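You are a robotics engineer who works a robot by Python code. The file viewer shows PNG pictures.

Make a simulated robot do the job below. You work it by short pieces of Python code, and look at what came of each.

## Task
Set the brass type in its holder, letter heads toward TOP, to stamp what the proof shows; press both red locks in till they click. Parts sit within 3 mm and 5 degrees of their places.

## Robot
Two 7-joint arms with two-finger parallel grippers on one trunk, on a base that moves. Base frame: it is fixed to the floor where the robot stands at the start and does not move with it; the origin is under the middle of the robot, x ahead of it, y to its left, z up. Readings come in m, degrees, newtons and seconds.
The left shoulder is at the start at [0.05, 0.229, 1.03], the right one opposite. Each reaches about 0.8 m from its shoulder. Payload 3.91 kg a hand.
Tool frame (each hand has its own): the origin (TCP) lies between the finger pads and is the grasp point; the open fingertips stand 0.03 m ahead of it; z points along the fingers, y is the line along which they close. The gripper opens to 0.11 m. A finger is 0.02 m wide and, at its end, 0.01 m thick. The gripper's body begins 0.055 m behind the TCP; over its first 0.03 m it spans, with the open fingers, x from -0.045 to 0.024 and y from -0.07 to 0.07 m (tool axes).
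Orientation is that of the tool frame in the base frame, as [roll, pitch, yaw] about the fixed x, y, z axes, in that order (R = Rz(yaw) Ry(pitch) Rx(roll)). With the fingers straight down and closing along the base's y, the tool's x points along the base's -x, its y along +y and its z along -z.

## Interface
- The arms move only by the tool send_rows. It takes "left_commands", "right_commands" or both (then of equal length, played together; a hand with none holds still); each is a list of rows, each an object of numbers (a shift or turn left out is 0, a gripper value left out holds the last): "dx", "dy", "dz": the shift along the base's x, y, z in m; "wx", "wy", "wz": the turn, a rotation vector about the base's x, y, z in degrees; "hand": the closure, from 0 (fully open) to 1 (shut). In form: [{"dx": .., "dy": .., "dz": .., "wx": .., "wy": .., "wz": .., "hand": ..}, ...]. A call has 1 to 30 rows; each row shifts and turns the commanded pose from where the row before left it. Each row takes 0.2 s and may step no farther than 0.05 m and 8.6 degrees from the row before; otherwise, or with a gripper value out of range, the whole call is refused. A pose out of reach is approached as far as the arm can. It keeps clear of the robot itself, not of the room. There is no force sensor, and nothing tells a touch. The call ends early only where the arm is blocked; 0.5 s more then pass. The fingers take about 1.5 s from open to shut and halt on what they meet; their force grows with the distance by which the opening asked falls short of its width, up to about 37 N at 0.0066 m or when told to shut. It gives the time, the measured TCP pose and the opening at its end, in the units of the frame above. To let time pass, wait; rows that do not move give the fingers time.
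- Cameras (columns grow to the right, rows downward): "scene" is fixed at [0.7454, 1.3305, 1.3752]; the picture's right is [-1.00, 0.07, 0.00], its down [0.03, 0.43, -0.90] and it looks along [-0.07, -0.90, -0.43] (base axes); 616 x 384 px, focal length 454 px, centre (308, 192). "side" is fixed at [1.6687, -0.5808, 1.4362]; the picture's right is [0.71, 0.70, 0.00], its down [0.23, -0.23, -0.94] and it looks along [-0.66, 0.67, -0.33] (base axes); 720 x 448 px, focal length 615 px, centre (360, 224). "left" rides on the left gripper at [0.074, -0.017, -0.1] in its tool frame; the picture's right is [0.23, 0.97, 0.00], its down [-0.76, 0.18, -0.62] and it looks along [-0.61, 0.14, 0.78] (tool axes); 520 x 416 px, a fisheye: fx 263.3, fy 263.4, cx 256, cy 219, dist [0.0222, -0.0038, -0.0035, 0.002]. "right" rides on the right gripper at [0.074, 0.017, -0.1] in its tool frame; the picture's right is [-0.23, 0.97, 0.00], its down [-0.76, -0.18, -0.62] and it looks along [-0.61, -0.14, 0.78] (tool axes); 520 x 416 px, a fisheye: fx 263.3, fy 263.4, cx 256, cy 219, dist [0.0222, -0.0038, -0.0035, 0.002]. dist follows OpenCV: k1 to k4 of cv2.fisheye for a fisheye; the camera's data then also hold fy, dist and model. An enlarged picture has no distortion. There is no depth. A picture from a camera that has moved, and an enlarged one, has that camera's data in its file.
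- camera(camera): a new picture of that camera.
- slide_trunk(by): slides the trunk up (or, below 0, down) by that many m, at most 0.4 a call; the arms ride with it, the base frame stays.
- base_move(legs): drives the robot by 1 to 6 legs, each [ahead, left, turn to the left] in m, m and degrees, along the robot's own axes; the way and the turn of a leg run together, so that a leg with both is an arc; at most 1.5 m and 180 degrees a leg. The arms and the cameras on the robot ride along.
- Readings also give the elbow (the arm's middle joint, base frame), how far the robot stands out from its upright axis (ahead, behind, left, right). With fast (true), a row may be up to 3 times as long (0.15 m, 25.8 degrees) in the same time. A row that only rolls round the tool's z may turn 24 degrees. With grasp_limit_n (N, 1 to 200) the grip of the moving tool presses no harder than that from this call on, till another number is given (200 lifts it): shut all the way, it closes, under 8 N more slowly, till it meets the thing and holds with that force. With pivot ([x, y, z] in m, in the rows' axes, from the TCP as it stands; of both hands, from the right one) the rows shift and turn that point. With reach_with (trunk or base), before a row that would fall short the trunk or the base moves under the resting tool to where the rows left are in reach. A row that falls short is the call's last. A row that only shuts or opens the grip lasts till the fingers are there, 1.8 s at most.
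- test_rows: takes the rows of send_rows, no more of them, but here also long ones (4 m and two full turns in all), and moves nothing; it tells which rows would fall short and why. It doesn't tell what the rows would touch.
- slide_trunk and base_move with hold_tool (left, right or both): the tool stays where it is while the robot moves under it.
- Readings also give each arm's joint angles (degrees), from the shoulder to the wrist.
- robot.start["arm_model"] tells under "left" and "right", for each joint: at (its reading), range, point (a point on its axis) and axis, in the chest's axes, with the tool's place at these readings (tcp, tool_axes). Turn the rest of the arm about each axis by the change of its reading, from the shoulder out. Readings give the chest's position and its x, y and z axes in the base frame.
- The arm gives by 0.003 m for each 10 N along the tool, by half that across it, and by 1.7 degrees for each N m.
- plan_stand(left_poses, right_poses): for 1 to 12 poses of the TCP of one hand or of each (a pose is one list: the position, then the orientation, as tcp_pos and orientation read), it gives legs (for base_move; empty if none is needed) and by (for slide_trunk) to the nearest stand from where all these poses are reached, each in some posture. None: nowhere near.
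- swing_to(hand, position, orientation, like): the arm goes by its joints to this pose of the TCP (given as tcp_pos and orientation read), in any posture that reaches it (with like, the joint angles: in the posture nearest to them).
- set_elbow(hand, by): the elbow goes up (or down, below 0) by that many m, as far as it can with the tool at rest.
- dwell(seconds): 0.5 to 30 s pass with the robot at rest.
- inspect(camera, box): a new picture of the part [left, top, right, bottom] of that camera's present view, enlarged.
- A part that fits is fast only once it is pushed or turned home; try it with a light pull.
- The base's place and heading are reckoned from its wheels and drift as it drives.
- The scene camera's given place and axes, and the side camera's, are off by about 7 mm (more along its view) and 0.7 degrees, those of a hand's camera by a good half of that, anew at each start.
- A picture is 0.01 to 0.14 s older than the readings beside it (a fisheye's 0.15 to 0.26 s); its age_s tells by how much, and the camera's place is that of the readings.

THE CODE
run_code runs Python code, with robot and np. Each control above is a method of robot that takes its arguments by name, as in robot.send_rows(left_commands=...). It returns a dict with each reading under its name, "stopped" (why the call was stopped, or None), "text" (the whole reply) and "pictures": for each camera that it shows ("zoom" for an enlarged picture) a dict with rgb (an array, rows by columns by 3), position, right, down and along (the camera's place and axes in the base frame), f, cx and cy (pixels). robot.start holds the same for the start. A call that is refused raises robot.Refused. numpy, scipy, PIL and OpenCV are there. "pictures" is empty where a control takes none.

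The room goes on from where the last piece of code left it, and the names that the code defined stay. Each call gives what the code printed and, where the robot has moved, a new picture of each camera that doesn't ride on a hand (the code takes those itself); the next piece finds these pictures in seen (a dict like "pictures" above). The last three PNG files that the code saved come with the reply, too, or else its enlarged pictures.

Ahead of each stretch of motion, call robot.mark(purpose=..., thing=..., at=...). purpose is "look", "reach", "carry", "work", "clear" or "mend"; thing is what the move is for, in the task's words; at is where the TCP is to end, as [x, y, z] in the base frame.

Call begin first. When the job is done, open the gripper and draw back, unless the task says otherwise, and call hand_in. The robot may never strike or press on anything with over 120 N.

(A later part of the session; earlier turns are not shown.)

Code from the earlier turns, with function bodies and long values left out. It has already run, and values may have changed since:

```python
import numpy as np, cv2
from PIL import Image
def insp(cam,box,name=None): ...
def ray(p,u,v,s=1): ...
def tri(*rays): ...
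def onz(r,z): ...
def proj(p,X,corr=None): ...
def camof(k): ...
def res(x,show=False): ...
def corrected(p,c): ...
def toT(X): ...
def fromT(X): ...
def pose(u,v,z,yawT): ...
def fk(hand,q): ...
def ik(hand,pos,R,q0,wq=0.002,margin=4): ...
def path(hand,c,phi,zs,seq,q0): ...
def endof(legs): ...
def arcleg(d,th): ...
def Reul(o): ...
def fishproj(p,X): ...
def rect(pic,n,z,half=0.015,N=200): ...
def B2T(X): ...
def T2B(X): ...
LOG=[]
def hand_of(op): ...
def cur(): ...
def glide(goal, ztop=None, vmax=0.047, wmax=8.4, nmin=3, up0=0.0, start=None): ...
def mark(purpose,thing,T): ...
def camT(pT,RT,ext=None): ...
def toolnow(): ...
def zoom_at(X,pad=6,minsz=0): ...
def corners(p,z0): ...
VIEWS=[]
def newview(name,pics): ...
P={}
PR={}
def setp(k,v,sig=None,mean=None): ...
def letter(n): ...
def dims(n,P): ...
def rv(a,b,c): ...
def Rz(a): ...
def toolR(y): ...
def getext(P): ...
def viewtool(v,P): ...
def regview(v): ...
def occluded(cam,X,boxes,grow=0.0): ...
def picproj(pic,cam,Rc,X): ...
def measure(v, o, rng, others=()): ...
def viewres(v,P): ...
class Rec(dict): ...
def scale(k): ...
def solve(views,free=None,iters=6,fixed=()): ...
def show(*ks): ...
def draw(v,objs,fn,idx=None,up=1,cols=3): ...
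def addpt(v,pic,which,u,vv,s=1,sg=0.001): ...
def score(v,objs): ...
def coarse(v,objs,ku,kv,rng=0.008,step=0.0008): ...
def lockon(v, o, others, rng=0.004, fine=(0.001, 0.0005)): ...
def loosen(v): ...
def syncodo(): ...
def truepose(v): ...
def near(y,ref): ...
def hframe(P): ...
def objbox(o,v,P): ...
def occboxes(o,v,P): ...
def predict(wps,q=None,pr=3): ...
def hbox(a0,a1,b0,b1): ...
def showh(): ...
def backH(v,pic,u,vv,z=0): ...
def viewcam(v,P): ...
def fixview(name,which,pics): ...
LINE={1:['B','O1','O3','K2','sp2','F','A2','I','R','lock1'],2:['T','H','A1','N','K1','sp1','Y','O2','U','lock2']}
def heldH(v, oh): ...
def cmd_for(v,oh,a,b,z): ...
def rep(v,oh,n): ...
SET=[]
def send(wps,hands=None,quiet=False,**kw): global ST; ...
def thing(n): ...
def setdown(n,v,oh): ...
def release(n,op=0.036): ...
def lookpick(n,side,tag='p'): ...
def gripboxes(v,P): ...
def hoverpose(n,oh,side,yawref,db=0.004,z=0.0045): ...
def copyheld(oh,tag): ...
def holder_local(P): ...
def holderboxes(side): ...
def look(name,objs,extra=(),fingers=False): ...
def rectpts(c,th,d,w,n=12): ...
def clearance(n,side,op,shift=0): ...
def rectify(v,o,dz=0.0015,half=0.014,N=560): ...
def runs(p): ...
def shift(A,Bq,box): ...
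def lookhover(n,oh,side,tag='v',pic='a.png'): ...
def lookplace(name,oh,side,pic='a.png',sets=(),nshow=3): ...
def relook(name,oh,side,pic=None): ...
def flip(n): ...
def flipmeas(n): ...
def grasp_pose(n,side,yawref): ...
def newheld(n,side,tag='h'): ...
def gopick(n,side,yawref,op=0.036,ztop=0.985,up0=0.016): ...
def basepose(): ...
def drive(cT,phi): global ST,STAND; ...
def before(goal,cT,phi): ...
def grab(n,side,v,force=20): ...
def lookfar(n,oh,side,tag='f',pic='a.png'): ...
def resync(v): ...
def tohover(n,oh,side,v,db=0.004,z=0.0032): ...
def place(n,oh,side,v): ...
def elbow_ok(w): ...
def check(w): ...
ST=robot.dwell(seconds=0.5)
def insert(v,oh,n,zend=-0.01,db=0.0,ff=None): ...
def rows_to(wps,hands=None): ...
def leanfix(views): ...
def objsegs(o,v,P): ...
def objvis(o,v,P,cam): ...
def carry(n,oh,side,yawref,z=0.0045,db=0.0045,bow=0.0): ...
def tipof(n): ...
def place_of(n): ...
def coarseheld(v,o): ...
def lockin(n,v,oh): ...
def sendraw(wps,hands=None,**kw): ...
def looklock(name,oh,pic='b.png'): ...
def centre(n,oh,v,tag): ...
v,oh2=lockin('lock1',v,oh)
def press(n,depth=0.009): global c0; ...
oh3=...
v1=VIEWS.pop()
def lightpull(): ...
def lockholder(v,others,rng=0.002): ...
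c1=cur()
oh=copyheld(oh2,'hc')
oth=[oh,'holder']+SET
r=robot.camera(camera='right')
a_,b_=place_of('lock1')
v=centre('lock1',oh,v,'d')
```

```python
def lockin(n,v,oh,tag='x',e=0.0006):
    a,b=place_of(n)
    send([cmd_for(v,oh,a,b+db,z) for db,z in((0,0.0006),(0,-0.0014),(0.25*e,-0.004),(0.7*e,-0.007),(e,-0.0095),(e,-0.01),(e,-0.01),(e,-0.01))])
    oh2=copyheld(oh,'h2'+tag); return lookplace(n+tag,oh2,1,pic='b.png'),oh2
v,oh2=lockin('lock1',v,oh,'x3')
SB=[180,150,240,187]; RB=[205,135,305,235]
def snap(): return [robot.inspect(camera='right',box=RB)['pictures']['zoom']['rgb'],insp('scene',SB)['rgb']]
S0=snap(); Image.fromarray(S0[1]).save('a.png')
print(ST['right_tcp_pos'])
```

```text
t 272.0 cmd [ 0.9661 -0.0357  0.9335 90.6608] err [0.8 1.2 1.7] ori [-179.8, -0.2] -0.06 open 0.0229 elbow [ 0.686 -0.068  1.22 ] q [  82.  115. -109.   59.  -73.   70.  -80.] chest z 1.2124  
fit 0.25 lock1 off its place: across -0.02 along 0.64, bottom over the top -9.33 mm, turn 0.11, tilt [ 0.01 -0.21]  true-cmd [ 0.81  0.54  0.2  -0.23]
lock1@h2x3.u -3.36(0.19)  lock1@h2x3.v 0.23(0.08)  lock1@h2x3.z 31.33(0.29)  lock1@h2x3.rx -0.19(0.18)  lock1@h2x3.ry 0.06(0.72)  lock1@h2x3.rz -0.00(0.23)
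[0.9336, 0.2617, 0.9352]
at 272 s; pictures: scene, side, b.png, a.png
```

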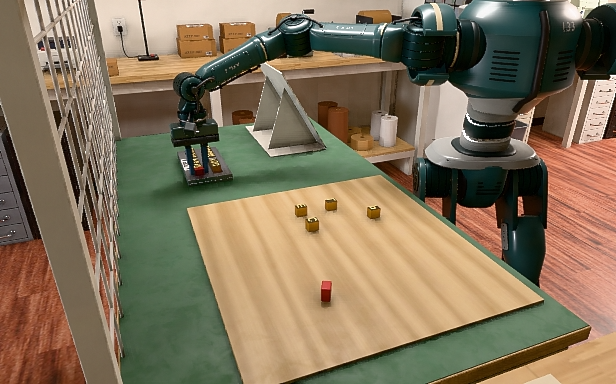

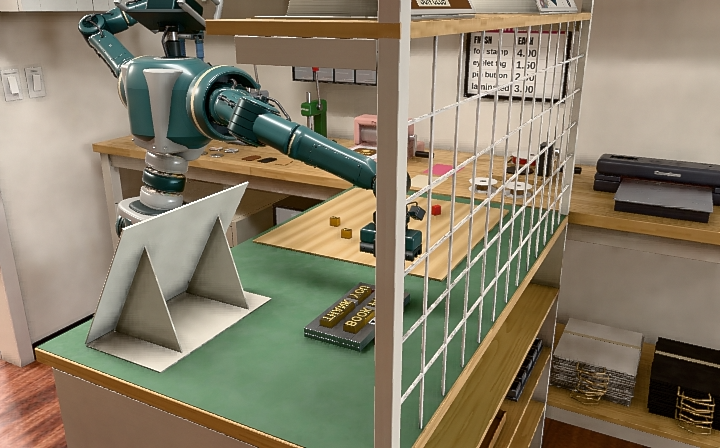

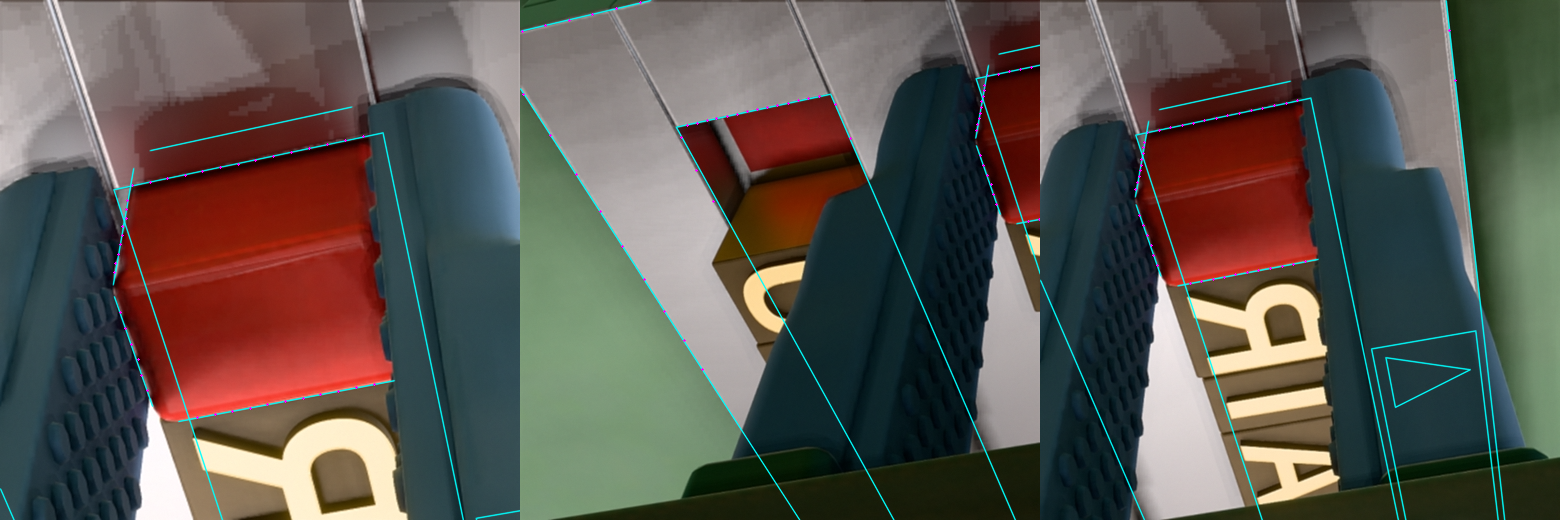

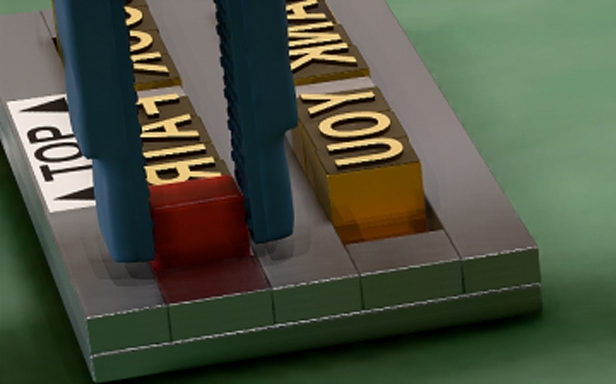

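```python
print('letter dims',objbox('H@s',v,P)[2])
c0=cur(); mark('work','red lock',c0)
sendraw([c0+[0,0,-z,0] for z in(0.003,0.007,0.011,0.014,0.014,0.014,0.014)])
print(ST['text'][:600])
S1=snap()
Image.fromarray(np.hstack([S0[0],S1[0]])).save('a.png'); Image.fromarray(np.hstack([S0[1],S1[1]])).save('b.png')
```

```text
letter dims [0.0238 0.0172 0.0215]
t 273.5 cmd [ 0.9661 -0.0357  0.9195 90.6608] err [ 0.4  1.2 15.5] ori [179.4, -0.1] -0.16 open 0.0229 elbow [ 0.687 -0.066  1.218] q [  84.  115. -110.   58.  -74.   70.  -80.] chest z 1.2138  
clock: 273.5
left_tcp_pos: [-0.2239, 0.5197, 1.2779]
left_orientation: [-179.6, 0.0, -92.2]
left_opening: 0.1099
left_joint angles: [19.3, 118.2, 13.2, 110.6, 129.2, -108.7, 25.8]
left_elbow: [-0.3381, 0.2646, 1.3596]
right_tcp_pos: [0.9333, 0.2616, 0.935]
right_orientation: [179.4, -0.1, 108.6]
right_opening: 0.0229
right_joint angles: [84.4, 115.0, -110.0, 58.5, -74.0, 69.8, -80.5]
right_elbow: [0.677, 0.1444, 1.2181]
right joints allow a turn about the tool's z of: [260.0, -90.0]
trunk travel left (down, up): [-0.433, 0.07]
robot x, y, heading: [0.1614, 0.2298, 87.5]
stands out: [0.323, 0.2
at 274 s; pictures: scene, side, a.png, b.png
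```

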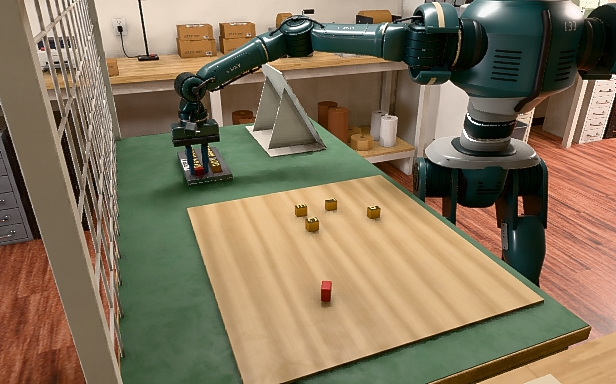

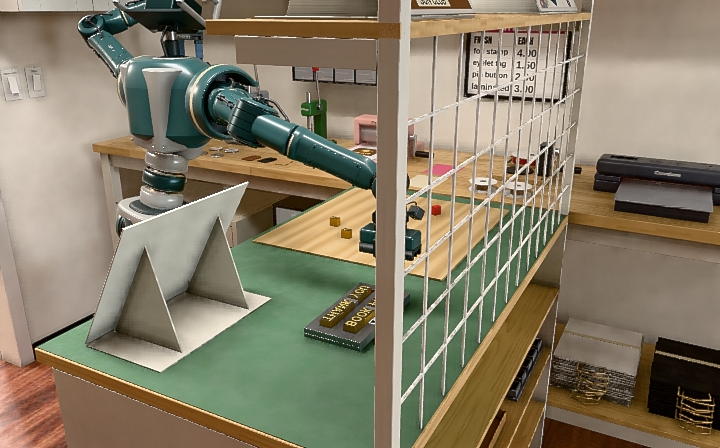

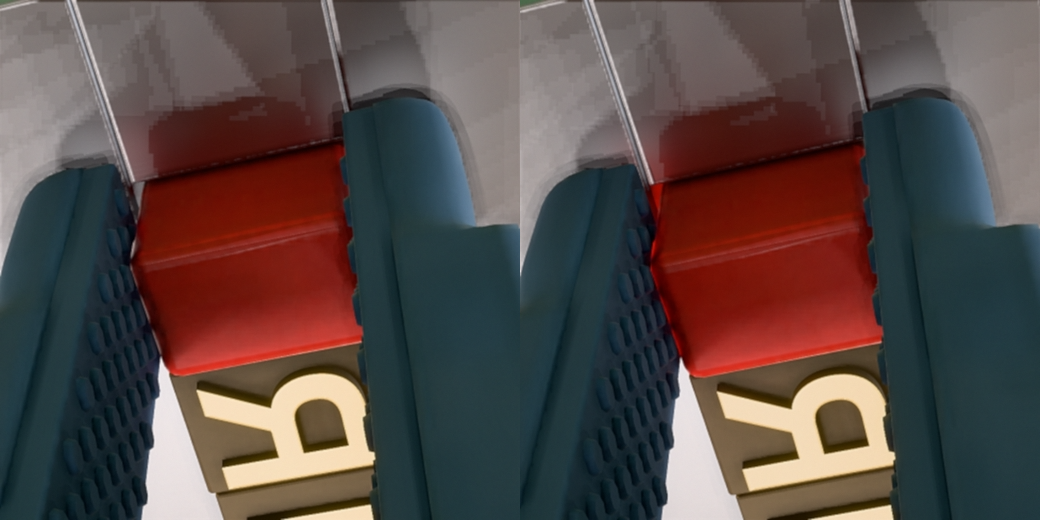

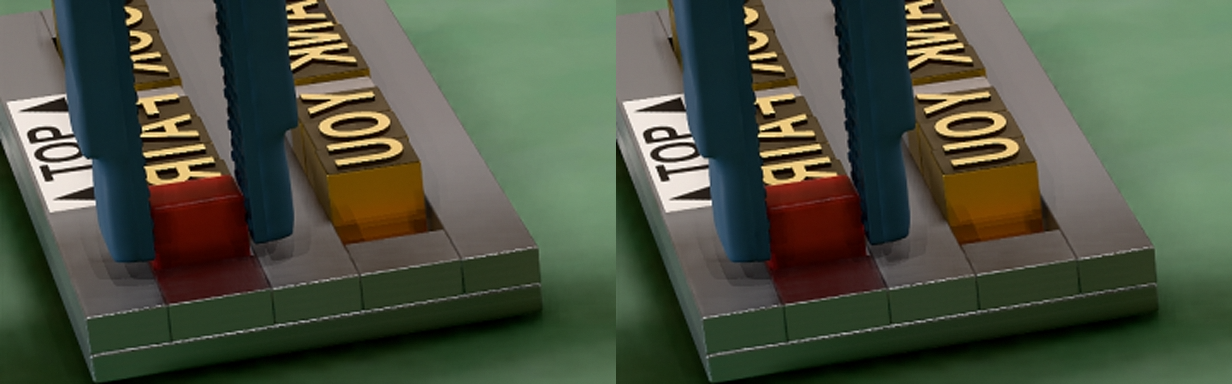

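```python
sendraw([c0+[0,0,-z,0] for z in(0.009,0.004,0.001,0,0)])
S2=snap()
mark('work','red lock',c0+[0,0,0.004,0])
sendraw([c0]*7,[1.0]*7,grasp_limit_n=1)
S3=snap()
sendraw([c0+[0,0,z,0] for z in(0.001,0.002,0.003,0.004,0.004,0.004,0.004)])
S4=snap()
Image.fromarray(np.hstack([S2[0],S3[0],S4[0]])).save('a.png'); Image.fromarray(np.hstack([S[1][100:330,60:460] for S in (S2,S3,S4)])).resize((1800,345),Image.LANCZOS).save('b.png')
```

```text
t 274.6 cmd [ 0.9661 -0.0357  0.9335 90.6608] err [0.7 1.2 1.5] ori [179.7, -0.2] -0.26 open 0.0229 elbow [ 0.685 -0.069  1.223] q [  84.  116. -109.   60.  -74.   70.  -80.] chest z 1.2126  
t 276.1 cmd [ 0.9661 -0.0357  0.9335 90.6608] err [1.7 0.7 0.6] ori [-179.7, -0.1] 0.04 open 0.0236 elbow [ 0.684 -0.066  1.22 ] q [  83.  115. -109.   59.  -74.   70.  -80.] chest z 1.2128  
t 277.6 cmd [ 0.9661 -0.0357  0.9375 90.6608] err [ 1.  -2.5  0.1] ori [-179.6, -0.2] 0.04 open 0.0236 elbow [ 0.685 -0.069  1.221] q [  83.  116. -108.   59.  -74.   71.  -80.] chest z 1.2141
at 278 s; pictures: scene, side, a.png, b.png
```

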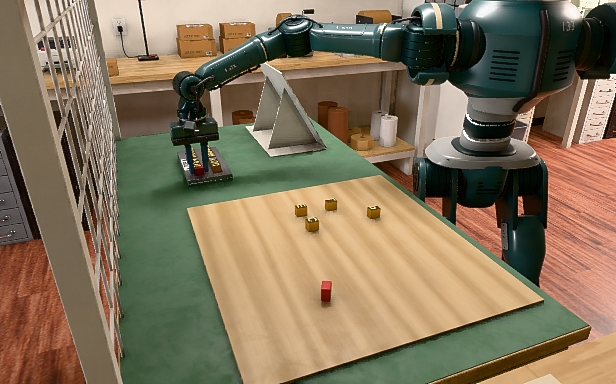

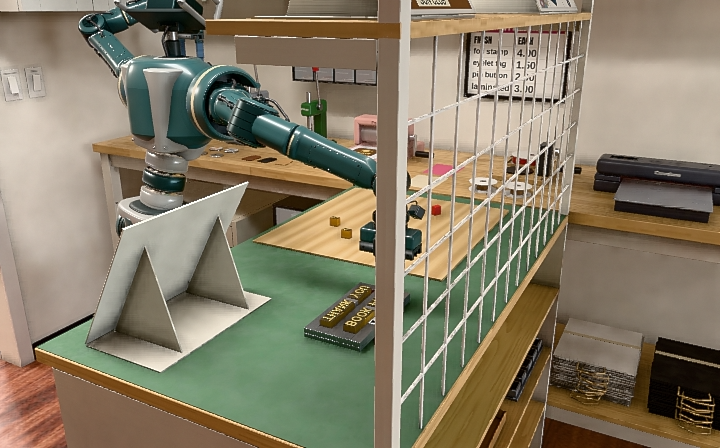

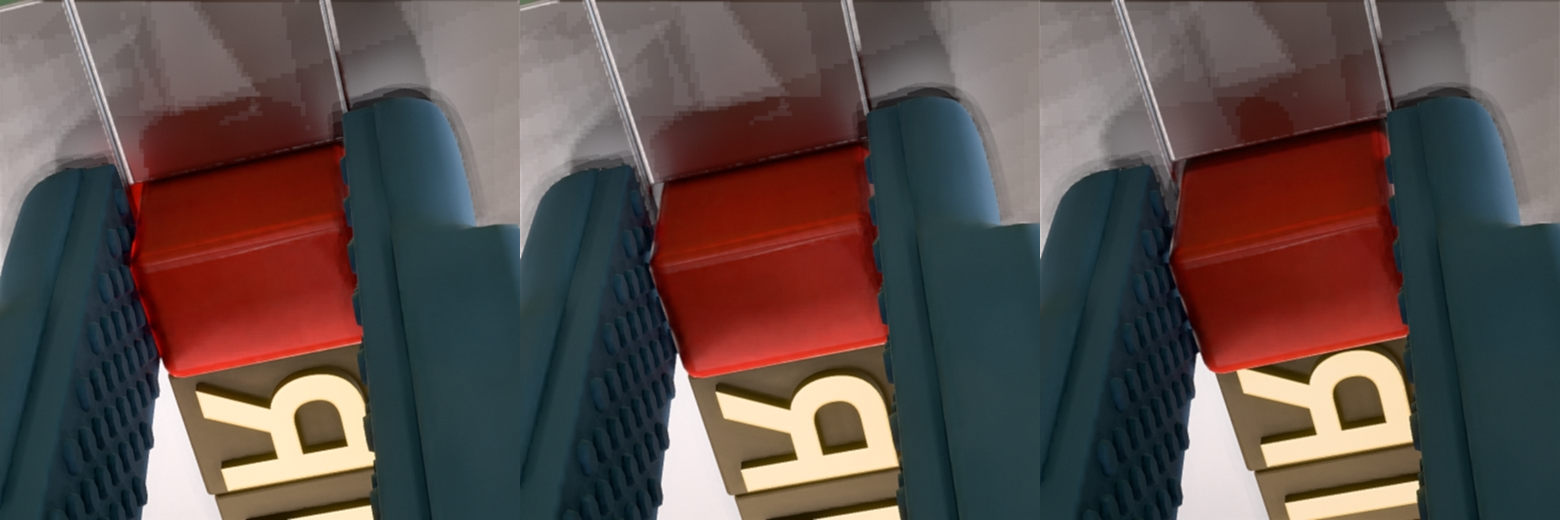

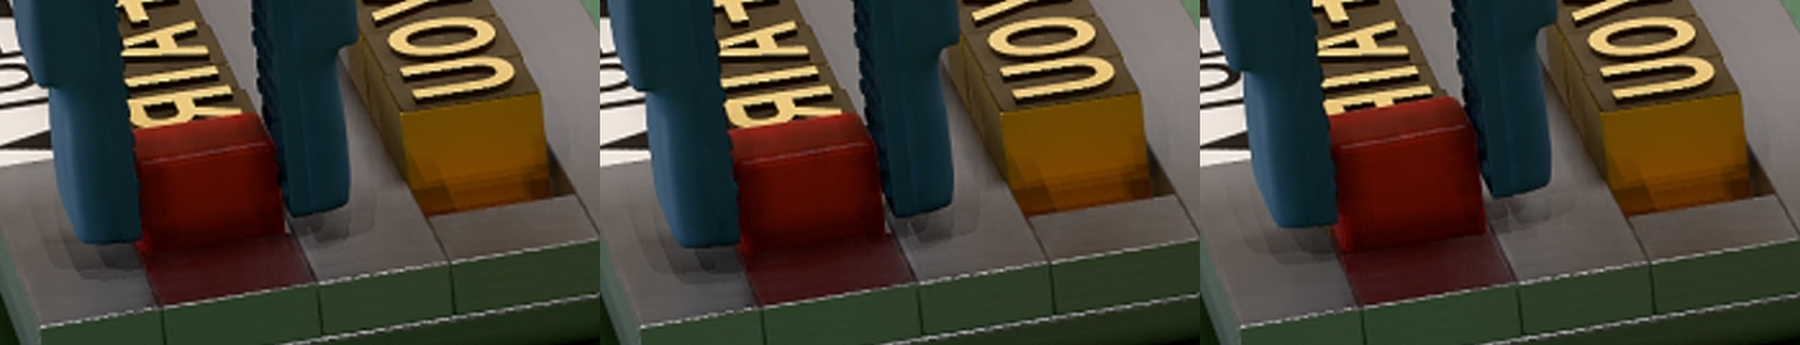

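```python
p1=insp('scene',[306,275,346,305])['rgb']; p2=insp('side',[420,198,452,220])['rgb']
Image.fromarray(np.hstack([np.array(Image.fromarray(p1).resize((640,480))),np.array(Image.fromarray(p2).resize((700,480)))])).save('a.png')
p3=robot.inspect(camera='right',box=[150,150,220,220])['pictures']['zoom']['rgb']; p4=robot.inspect(camera='right',box=[220,140,290,210])['pictures']['zoom']['rgb']
Image.fromarray(np.hstack([p3,p4])).resize((1560,780),Image.LANCZOS).save('b.png')
for p_,y_,r_ in LOG[-32:]: print(r_['clock'],np.round(B2T(p_),4),round(r_['right_tcp_pos'][2],4),r_['right_opening'])
```

```text
224.9 [ 0.9674 -0.0508  0.9444] 0.9449 0.0233
226.6 [ 0.9669 -0.0553  0.9323] 0.9325 0.0233
227.4 [ 0.9669 -0.0544  0.9333] 0.9316 0.0364
232.8 [0.5372 0.3895 0.9525] 0.9517 0.0364
234.8 [0.5371 0.3894 0.9285] 0.9268 0.0235
240.4 [ 0.9203 -0.0462  0.9465] 0.9446 0.0235
241.0 [ 0.9194 -0.0471  0.9461] 0.9451 0.0235
242.7 [ 0.9199 -0.0507  0.9334] 0.931 0.0235
243.3 [ 0.9202 -0.0509  0.9307] 0.9323 0.0364
246.3 [0.7953 0.3803 0.9544] 0.955 0.0364
248.0 [0.7954 0.3803 0.9303] 0.9291 0.0229
251.3 [ 0.9672 -0.0324  0.9489] 0.9466 0.0229
251.9 [ 0.9679 -0.0345  0.947 ] 0.9455 0.0229
252.6 [ 0.9668 -0.0349  0.9453] 0.9445 0.0229
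254.3 [ 0.9665 -0.0343  0.9333] 0.9335 0.0229
255.8 [ 0.9665 -0.0343  0.9253] 0.9335 0.0229
257.3 [ 0.9665 -0.0343  0.9358] 0.9335 0.0229
258.2 [ 0.9665 -0.0343  0.9378] 0.9367 0.0229
259.7 [ 0.9665 -0.0343  0.9418] 0.9418 0.0238
261.2 [ 0.9665 -0.0343  0.9478] 0.9486 0.0229
261.9 [ 0.9658 -0.0357  0.9445] 0.9434 0.0229
263.6 [ 0.9664 -0.0346  0.9344] 0.9341 0.0229
265.7 [ 0.9664 -0.0346  0.9344] 0.9347 0.0229
267.6 [ 0.9664 -0.0346  0.9404] 0.9399 0.0237
268.9 [ 0.9664 -0.0346  0.9484] 0.9461 0.0229
269.6 [ 0.9657 -0.0353  0.9457] 0.9441 0.0229
270.3 [ 0.966  -0.0363  0.9453] 0.9432 0.0229
272.0 [ 0.9661 -0.0357  0.9335] 0.9352 0.0229
273.5 [ 0.9661 -0.0357  0.9195] 0.935 0.0229
274.6 [ 0.9661 -0.0357  0.9335] 0.935 0.0229
276.1 [ 0.9661 -0.0357  0.9335] 0.9341 0.0236
277.6 [ 0.9661 -0.0357  0.9375] 0.9376 0.0236
at 278 s; pictures: a.png, b.png
```

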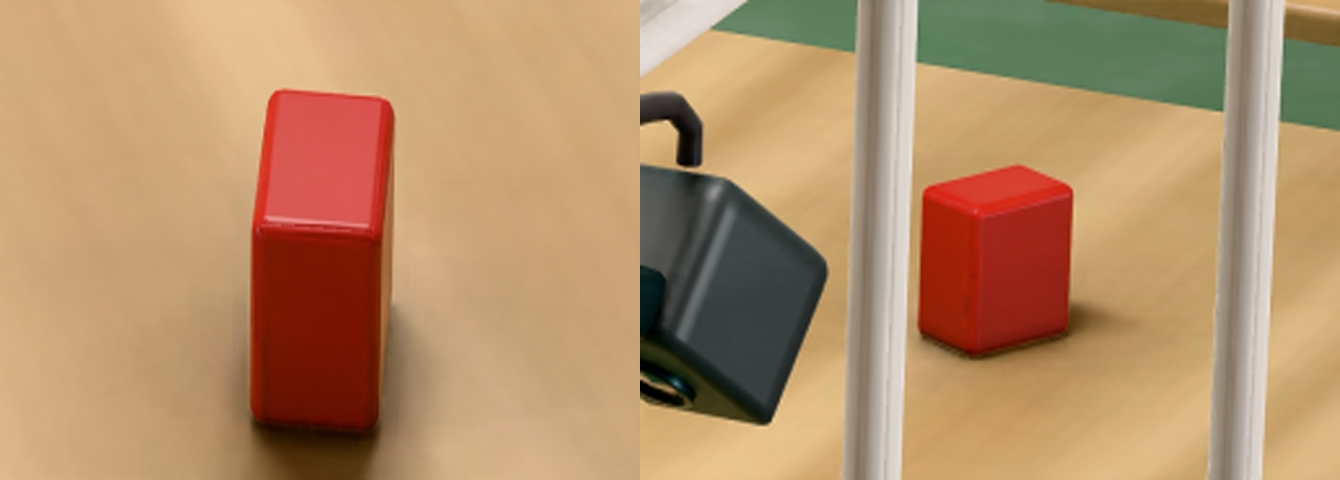

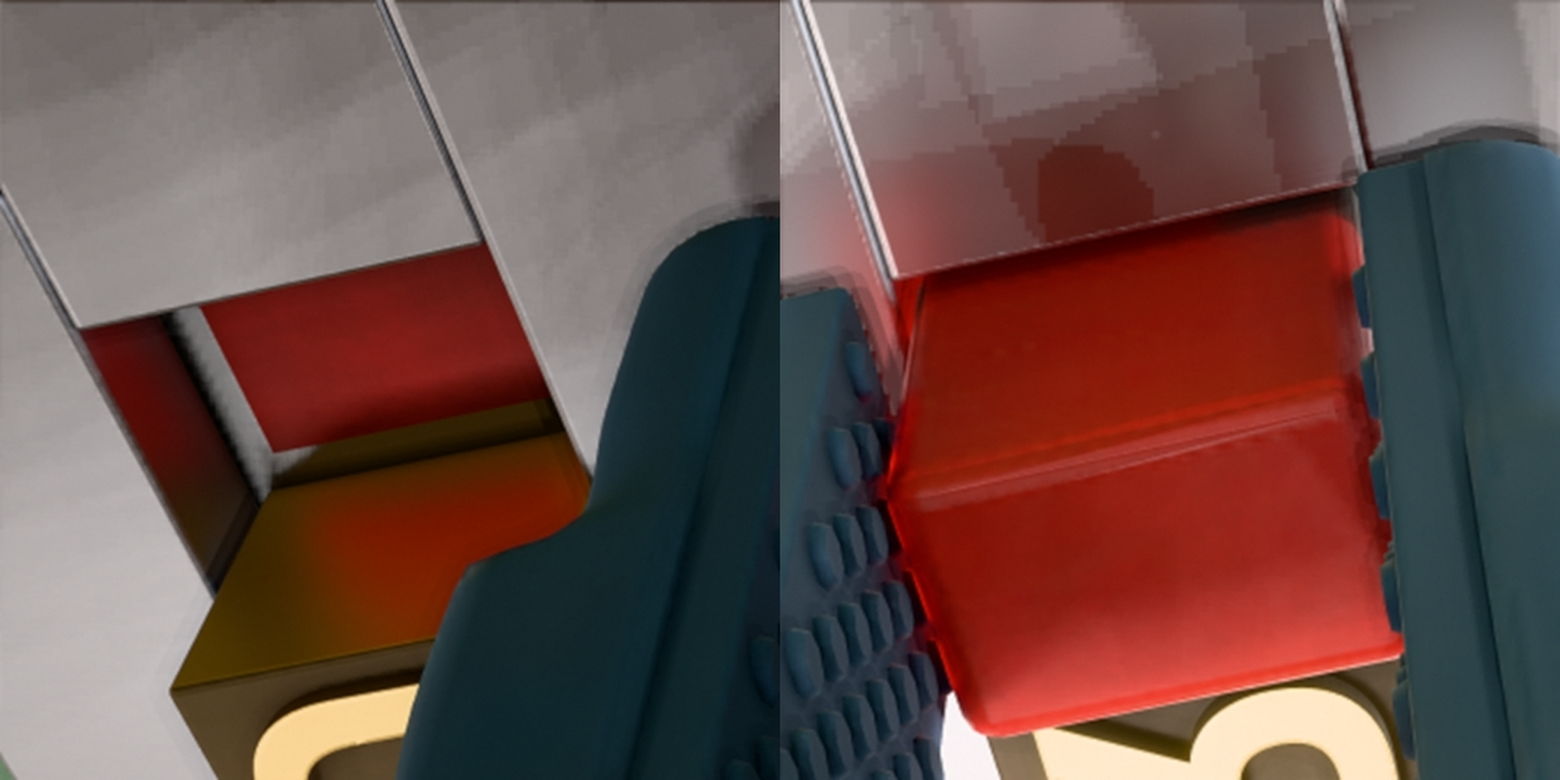

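```python
print(LINE)
LINE[1][LINE[1].index('lock1')]='lock2' ; LINE[2][len(LINE[2])-1]='lock1'
print(LINE, place_of('lock1'), place_of('lock2'))
oh=copyheld(oh2,'hd'); P[oh+'.z']+=0.0008; PR[oh+'.z']=(P[oh+'.z'],0.0015)
goal=hoverpose('lock1',oh,1,90,db=0.002,z=0.004)
a=cur(); w=glide(goal,ztop=0.968,up0=0.018,vmax=0.02)
print(a,goal); print(np.array(w))
check(w)
```

```text
{1: ['B', 'O1', 'O3', 'K2', 'sp2', 'F', 'A2', 'I', 'R', 'lock1'], 2: ['T', 'H', 'A1', 'N', 'K1', 'sp1', 'Y', 'O2', 'U', 'lock2']}
{1: ['B', 'O1', 'O3', 'K2', 'sp2', 'F', 'A2', 'I', 'R', 'lock2'], 2: ['T', 'H', 'A1', 'N', 'K1', 'sp1', 'Y', 'O2', 'U', 'lock1']} [-0.0236  0.0792] [0.0236 0.0768]
[ 0.9661 -0.0357  0.9375 90.6608] [ 0.9199 -0.0316  0.9479 90.3324]
[[ 0.9661 -0.0357  0.9424 90.6608]
 [ 0.9661 -0.0357  0.9537 90.6608]
 [ 0.957  -0.0349  0.9655 90.5959]
 [ 0.9412 -0.0335  0.9679 90.4839]
 [ 0.9266 -0.0322  0.962  90.3798]
 [ 0.9206 -0.0316  0.9526 90.3371]
 [ 0.9199 -0.0316  0.9479 90.3324]]
arm axis to proof top 0.104 [  79.  125. -104.   77.  -78.   69.  -72.]
at 278 s; pictures: scene, side
```

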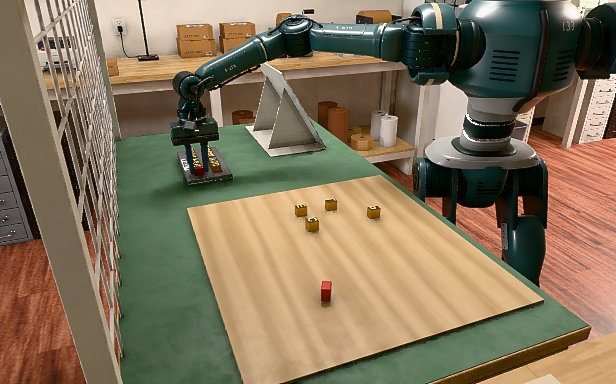

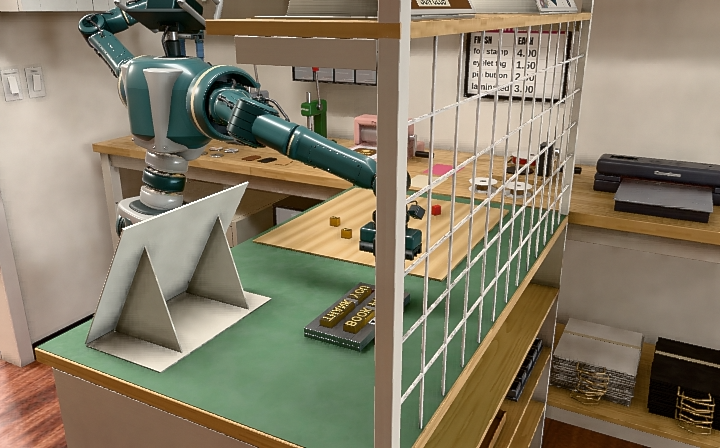

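```python
mark('mend','red lock',goal-[0,0.002,0.014,0])
send([a]+w+[w[-1],w[-1]],[1.0]+[None]*(len(w)+2),grasp_limit_n=37)
v=lookhover('lock1',oh,1,tag='L2')
```

```text
t 279.7 cmd [ 0.9199 -0.0316  0.9479 90.3324] err [ 0.4 -0.6 -1.6] ori [-179.8, 0.0] -0.23 open 0.0227 elbow [ 0.647 -0.105  1.237] q [  80.  125. -104.   77.  -78.   70.  -72.] chest z 1.214  
coarse [-0.  0.] fit 0.27 {'lock1@hd': 40, 'holder': 121}
lock1 off its place: across 0.58 along 1.69, bottom over the top 3.41 mm, turn -0.19, tilt [-0.07  0.17]  true-cmd [ 0.42 -0.74 -1.33 -0.34]
lock1@hd.u -3.01(0.20)  lock1@hd.v 0.18(0.08)  lock1@hd.z 31.42(0.34)  lock1@hd.rx -0.17(0.16)  lock1@hd.ry -0.28(0.37)  lock1@hd.rz -0.13(0.23)
at 280 s; pictures: scene, side, a.png
```

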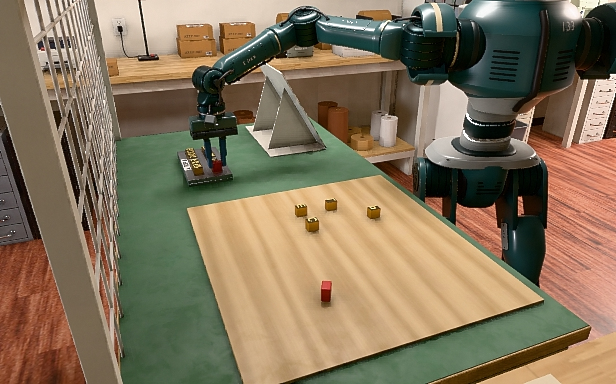

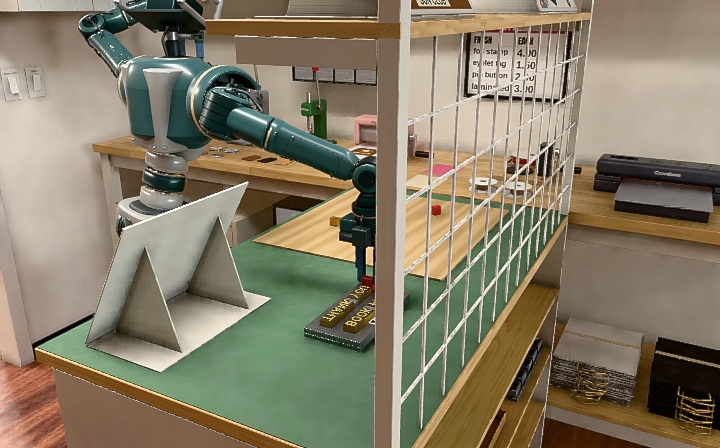

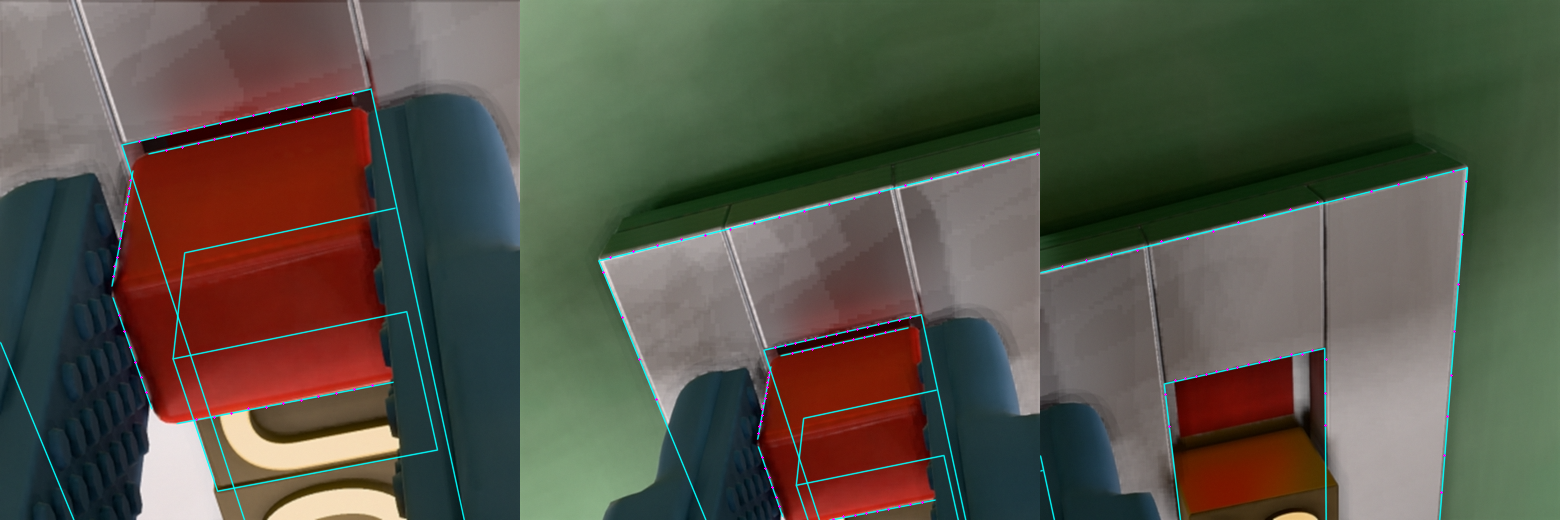

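```python
v=centre('lock1',oh,v,'e')
v,oh2=lockin('lock1',v,oh,'x4',e=0.0005)
SB=[186,150,246,187]
S0=snap(); Image.fromarray(S0[1]).save('a.png')
```

```text
t 280.4 cmd [ 0.9195 -0.0333  0.9465 90.5356] err [ 1.9  0.1 -0.1] ori [-179.8, 0.0] -0.42 open 0.0227 elbow [ 0.647 -0.105  1.237] q [  80.  125. -104.   77.  -78.   70.  -72.] chest z 1.214  
fit 0.27 lock1 off its place: across 0.18 along -0.56, bottom over the top 1.34 mm, turn -0.30, tilt [-0.08  0.34]  true-cmd [ 0.51 -1.17 -1.99 -0.64]
t 282.1 cmd [ 0.9193 -0.0322  0.9351 90.8384] err [ 1.7 -0.8  0.3] ori [-179.9, -0.1] -0.23 open 0.0227 elbow [ 0.649 -0.101  1.236] q [  80.  125. -106.   76.  -78.   68.  -73.] chest z 1.214  
fit 0.21 lock1 off its place: across -0.17 along 0.65, bottom over the top -8.37 mm, turn 0.53, tilt [-0.    0.05]  true-cmd [ 0.34 -1.19 -0.34 -0.29]
lock1@h2x4.u -3.05(0.19)  lock1@h2x4.v 0.18(0.08)  lock1@h2x4.z 31.43(0.29)  lock1@h2x4.rx -0.12(0.18)  lock1@h2x4.ry -0.24(0.69)  lock1@h2x4.rz -0.31(0.24)
at 282 s; pictures: scene, side, b.png, a.png
```

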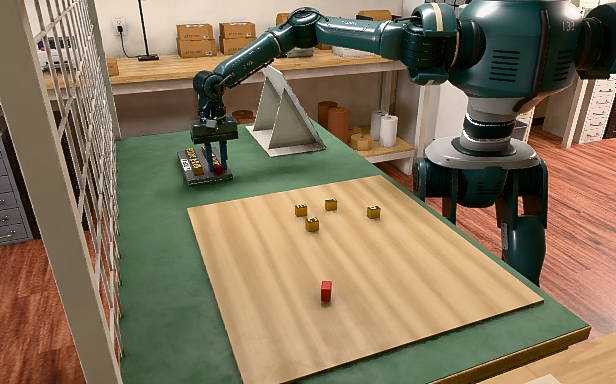

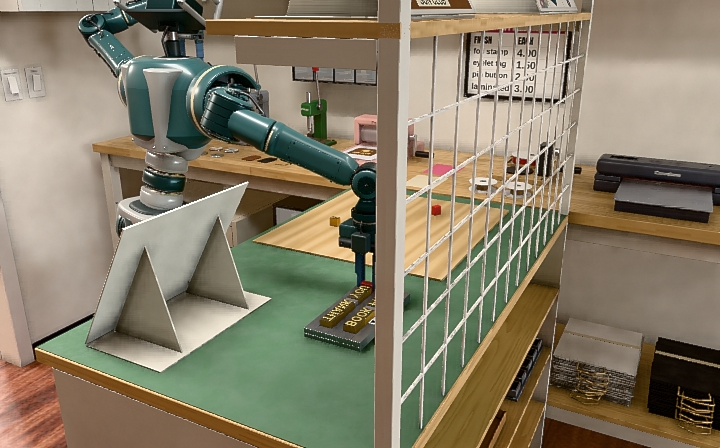

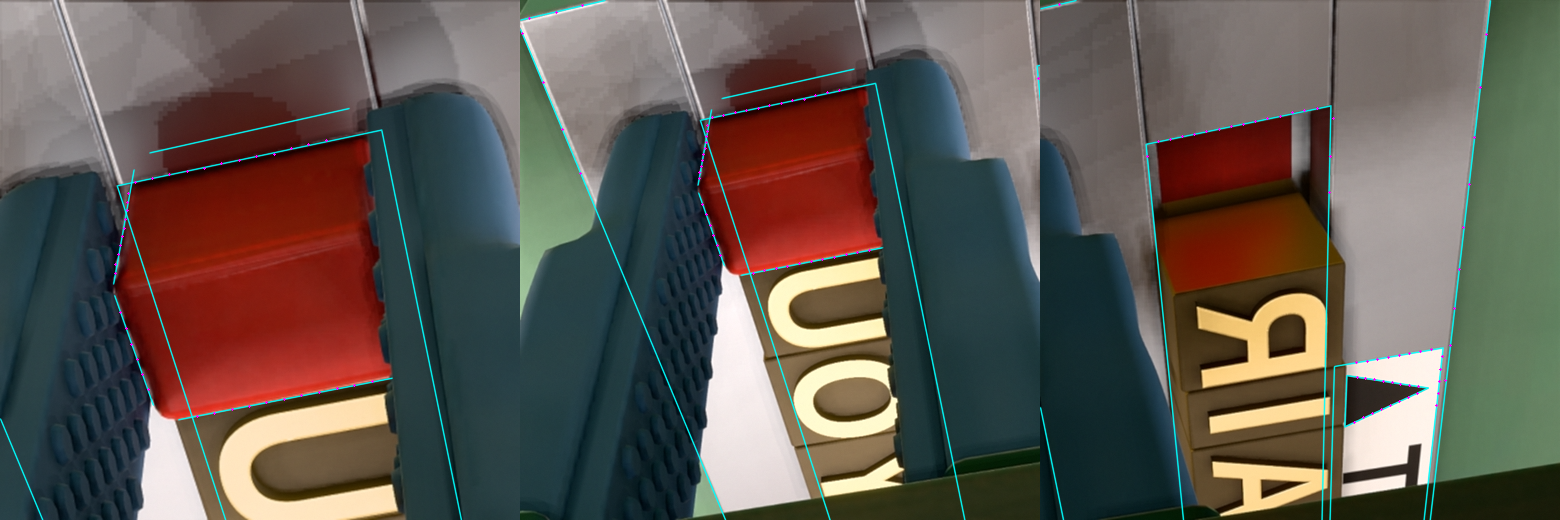

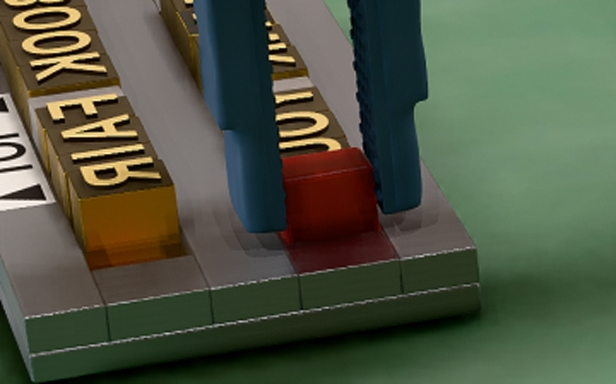

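```python
c0=cur()-[0,0,0.0015,0]; mark('work','red lock',c0)
sendraw([c0+[0,0,-z,0] for z in(0.002,0.006,0.009,0.011,0.011,0.011,0.011,0.007,0.003,0.001,0.0005,0.0005)])
S1=snap()
v=looklock('lock1y4',oh2,'c.png')
Image.fromarray(np.hstack([S0[0],S1[0]])).save('a.png'); Image.fromarray(np.hstack([S0[1],S1[1]])).save('b.png')
```

```text
t 284.6 cmd [ 0.9193 -0.0322  0.9331 90.8384] err [ 0.8 -1.5  1.2] ori [179.9, 0.1] -0.23 open 0.0227 elbow [ 0.647 -0.099  1.237] q [  80.  124. -107.   76.  -78.   67.  -73.] chest z 1.2138  
fit 0.22 lock1 off its place: across 0.16 along 0.63, bottom over the top -9.35 mm, turn 0.53, tilt [-0.17 -0.23]  true-cmd [ 0.54 -1.26  0.65 -0.29]
lock1@h2x4.u -2.98(0.15)  lock1@h2x4.v 0.16(0.07)  lock1@h2x4.z 31.40(0.25)  lock1@h2x4.rx -0.07(0.18)  lock1@h2x4.ry 0.17(0.67)  lock1@h2x4.rz -0.32(0.24)
tool z 0.9337590976626501
at 285 s; pictures: scene, side, c.png, a.png, b.png
```

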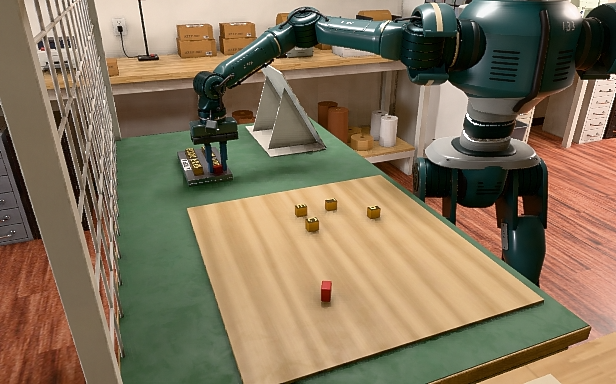

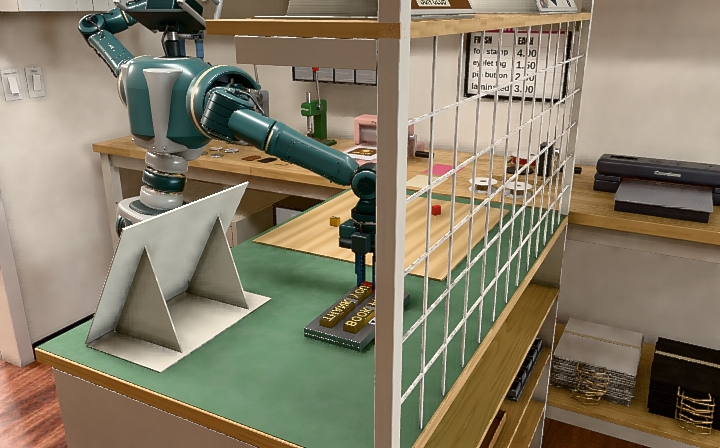

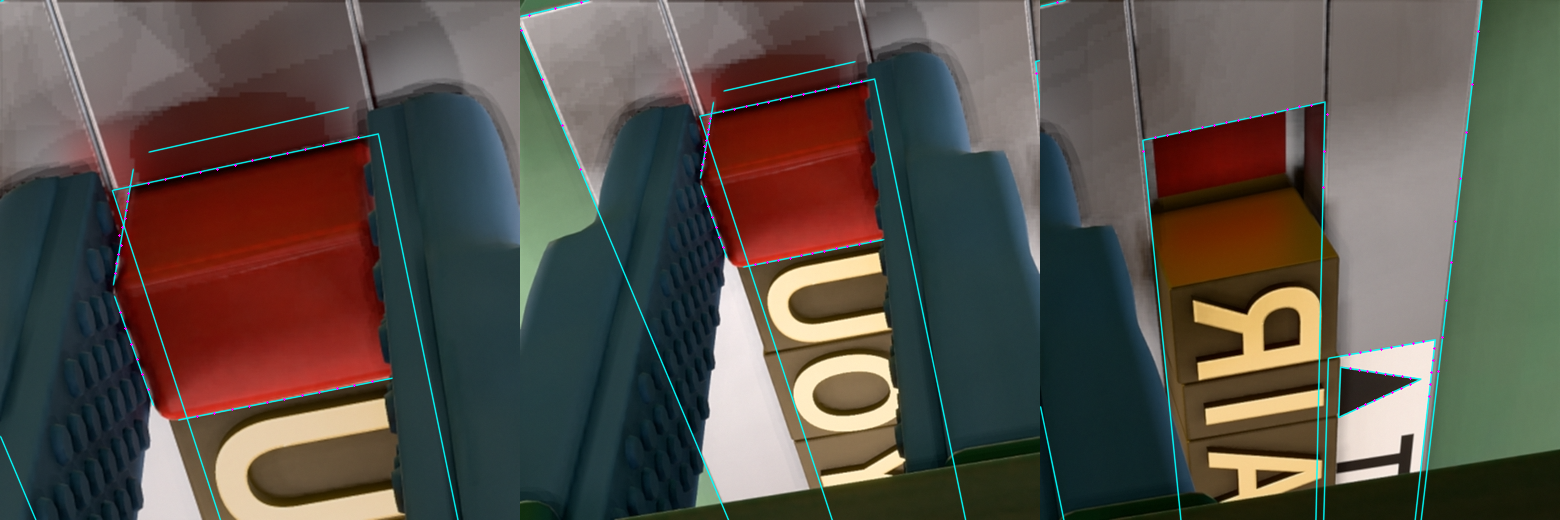

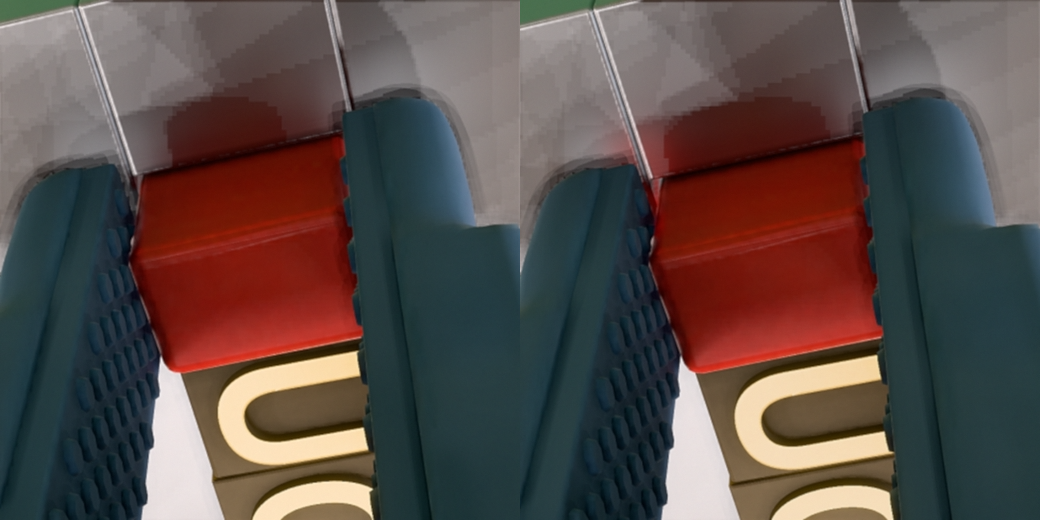

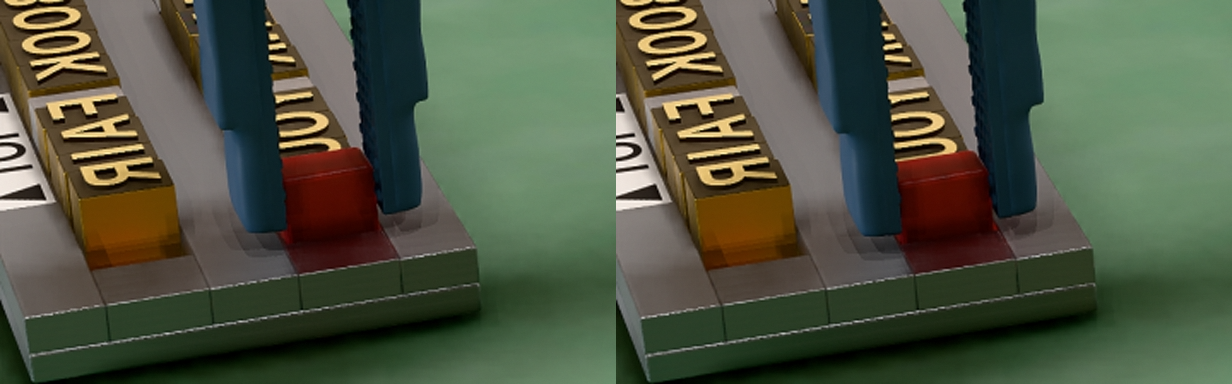

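```python
c1=cur(); mark('work','red lock',c1+[0,0,0.004,0])
sendraw([c1],[hand_of(0.028)])
S2=snap()
sendraw([c1],[1.0],grasp_limit_n=1)
S3=snap()
Image.fromarray(np.hstack([S1[0],S2[0],S3[0]])).save('a.png'); Image.fromarray(np.hstack([S[1][90:320,130:530] for S in (S1,S2,S3)])).resize((1800,345),Image.LANCZOS).save('b.png')
```

```text
t 285.4 cmd [ 0.9193 -0.0322  0.9331 90.8384] err [ 0.8 -1.  -1.4] ori [179.9, 0.1] -0.23 open 0.0277 elbow [ 0.647 -0.099  1.237] q [  80.  124. -107.   76.  -78.   67.  -72.] chest z 1.214  
t 286.4 cmd [ 0.9193 -0.0322  0.9331 90.8384] err [ 1.  -0.9 -1.2] ori [179.9, 0.1] -0.23 open 0.024 elbow [ 0.647 -0.099  1.237] q [  80.  124. -107.   76.  -78.   67.  -72.] chest z 1.214
at 286 s; pictures: scene, side, a.png, b.png
```

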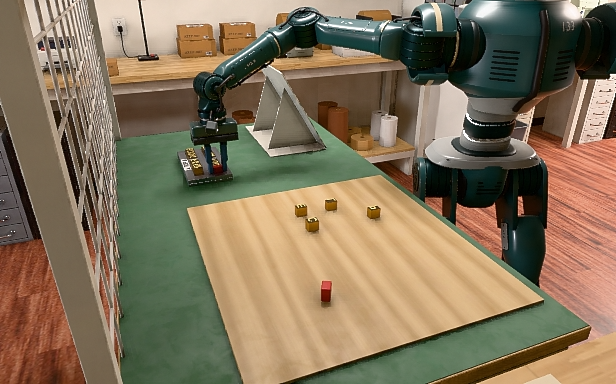

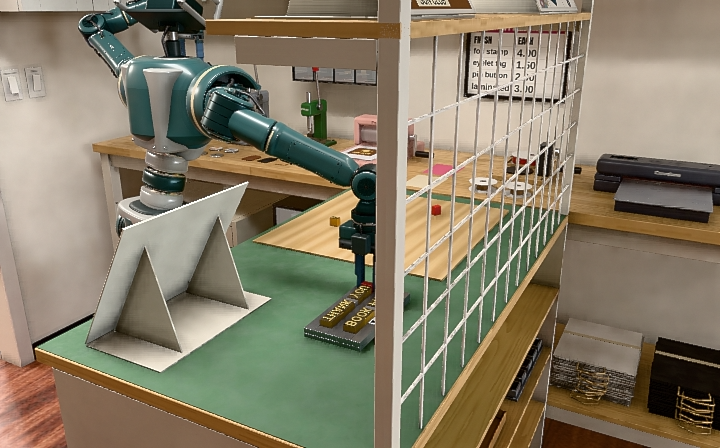

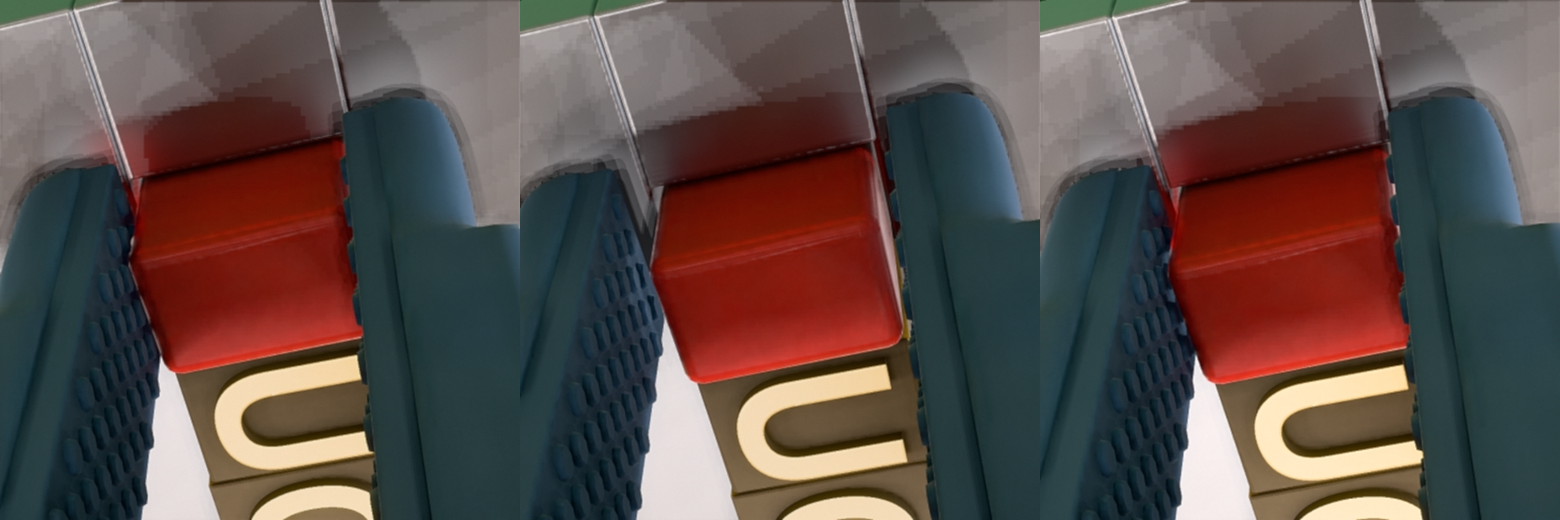

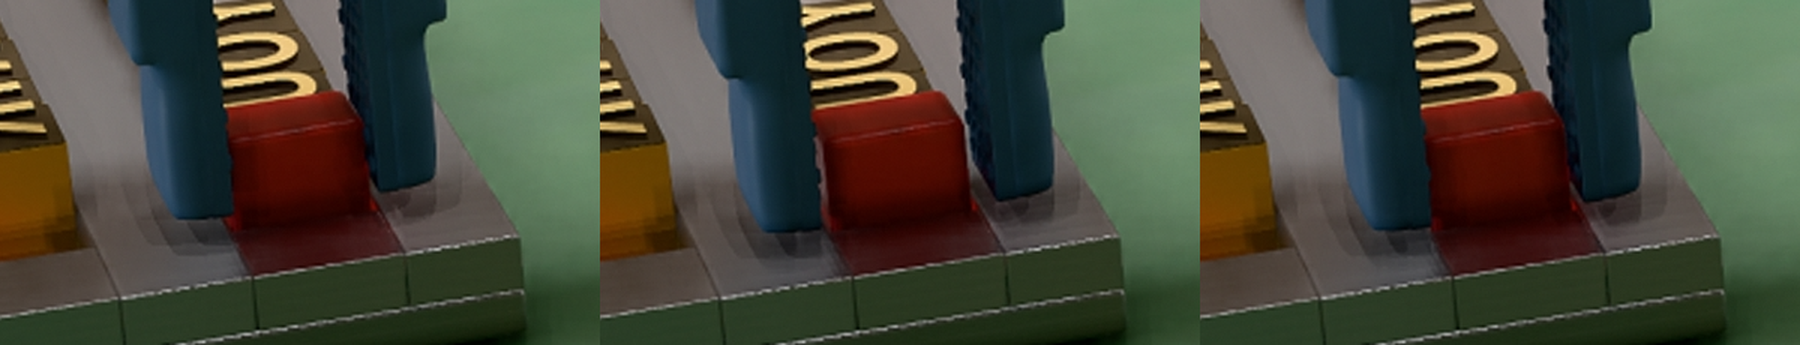

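```python
sendraw([c1+[0,0,z,0] for z in(0.001,0.002,0.003,0.004,0.004,0.004,0.004)])
S4=snap()
Image.fromarray(np.hstack([S3[0],S4[0]])).save('a.png'); Image.fromarray(np.hstack([S[1][90:320,130:530] for S in (S3,S4)])).resize((1600,460),Image.LANCZOS).save('b.png')
```

```text
t 287.9 cmd [ 0.9193 -0.0322  0.9371 90.8384] err [ 1.6 -2.3 -0.9] ori [-180.0, 0.1] -0.23 open 0.024 elbow [ 0.649 -0.1    1.237] q [  80.  125. -106.   76.  -78.   67.  -72.] chest z 1.214
at 288 s; pictures: scene, side, a.png, b.png
```

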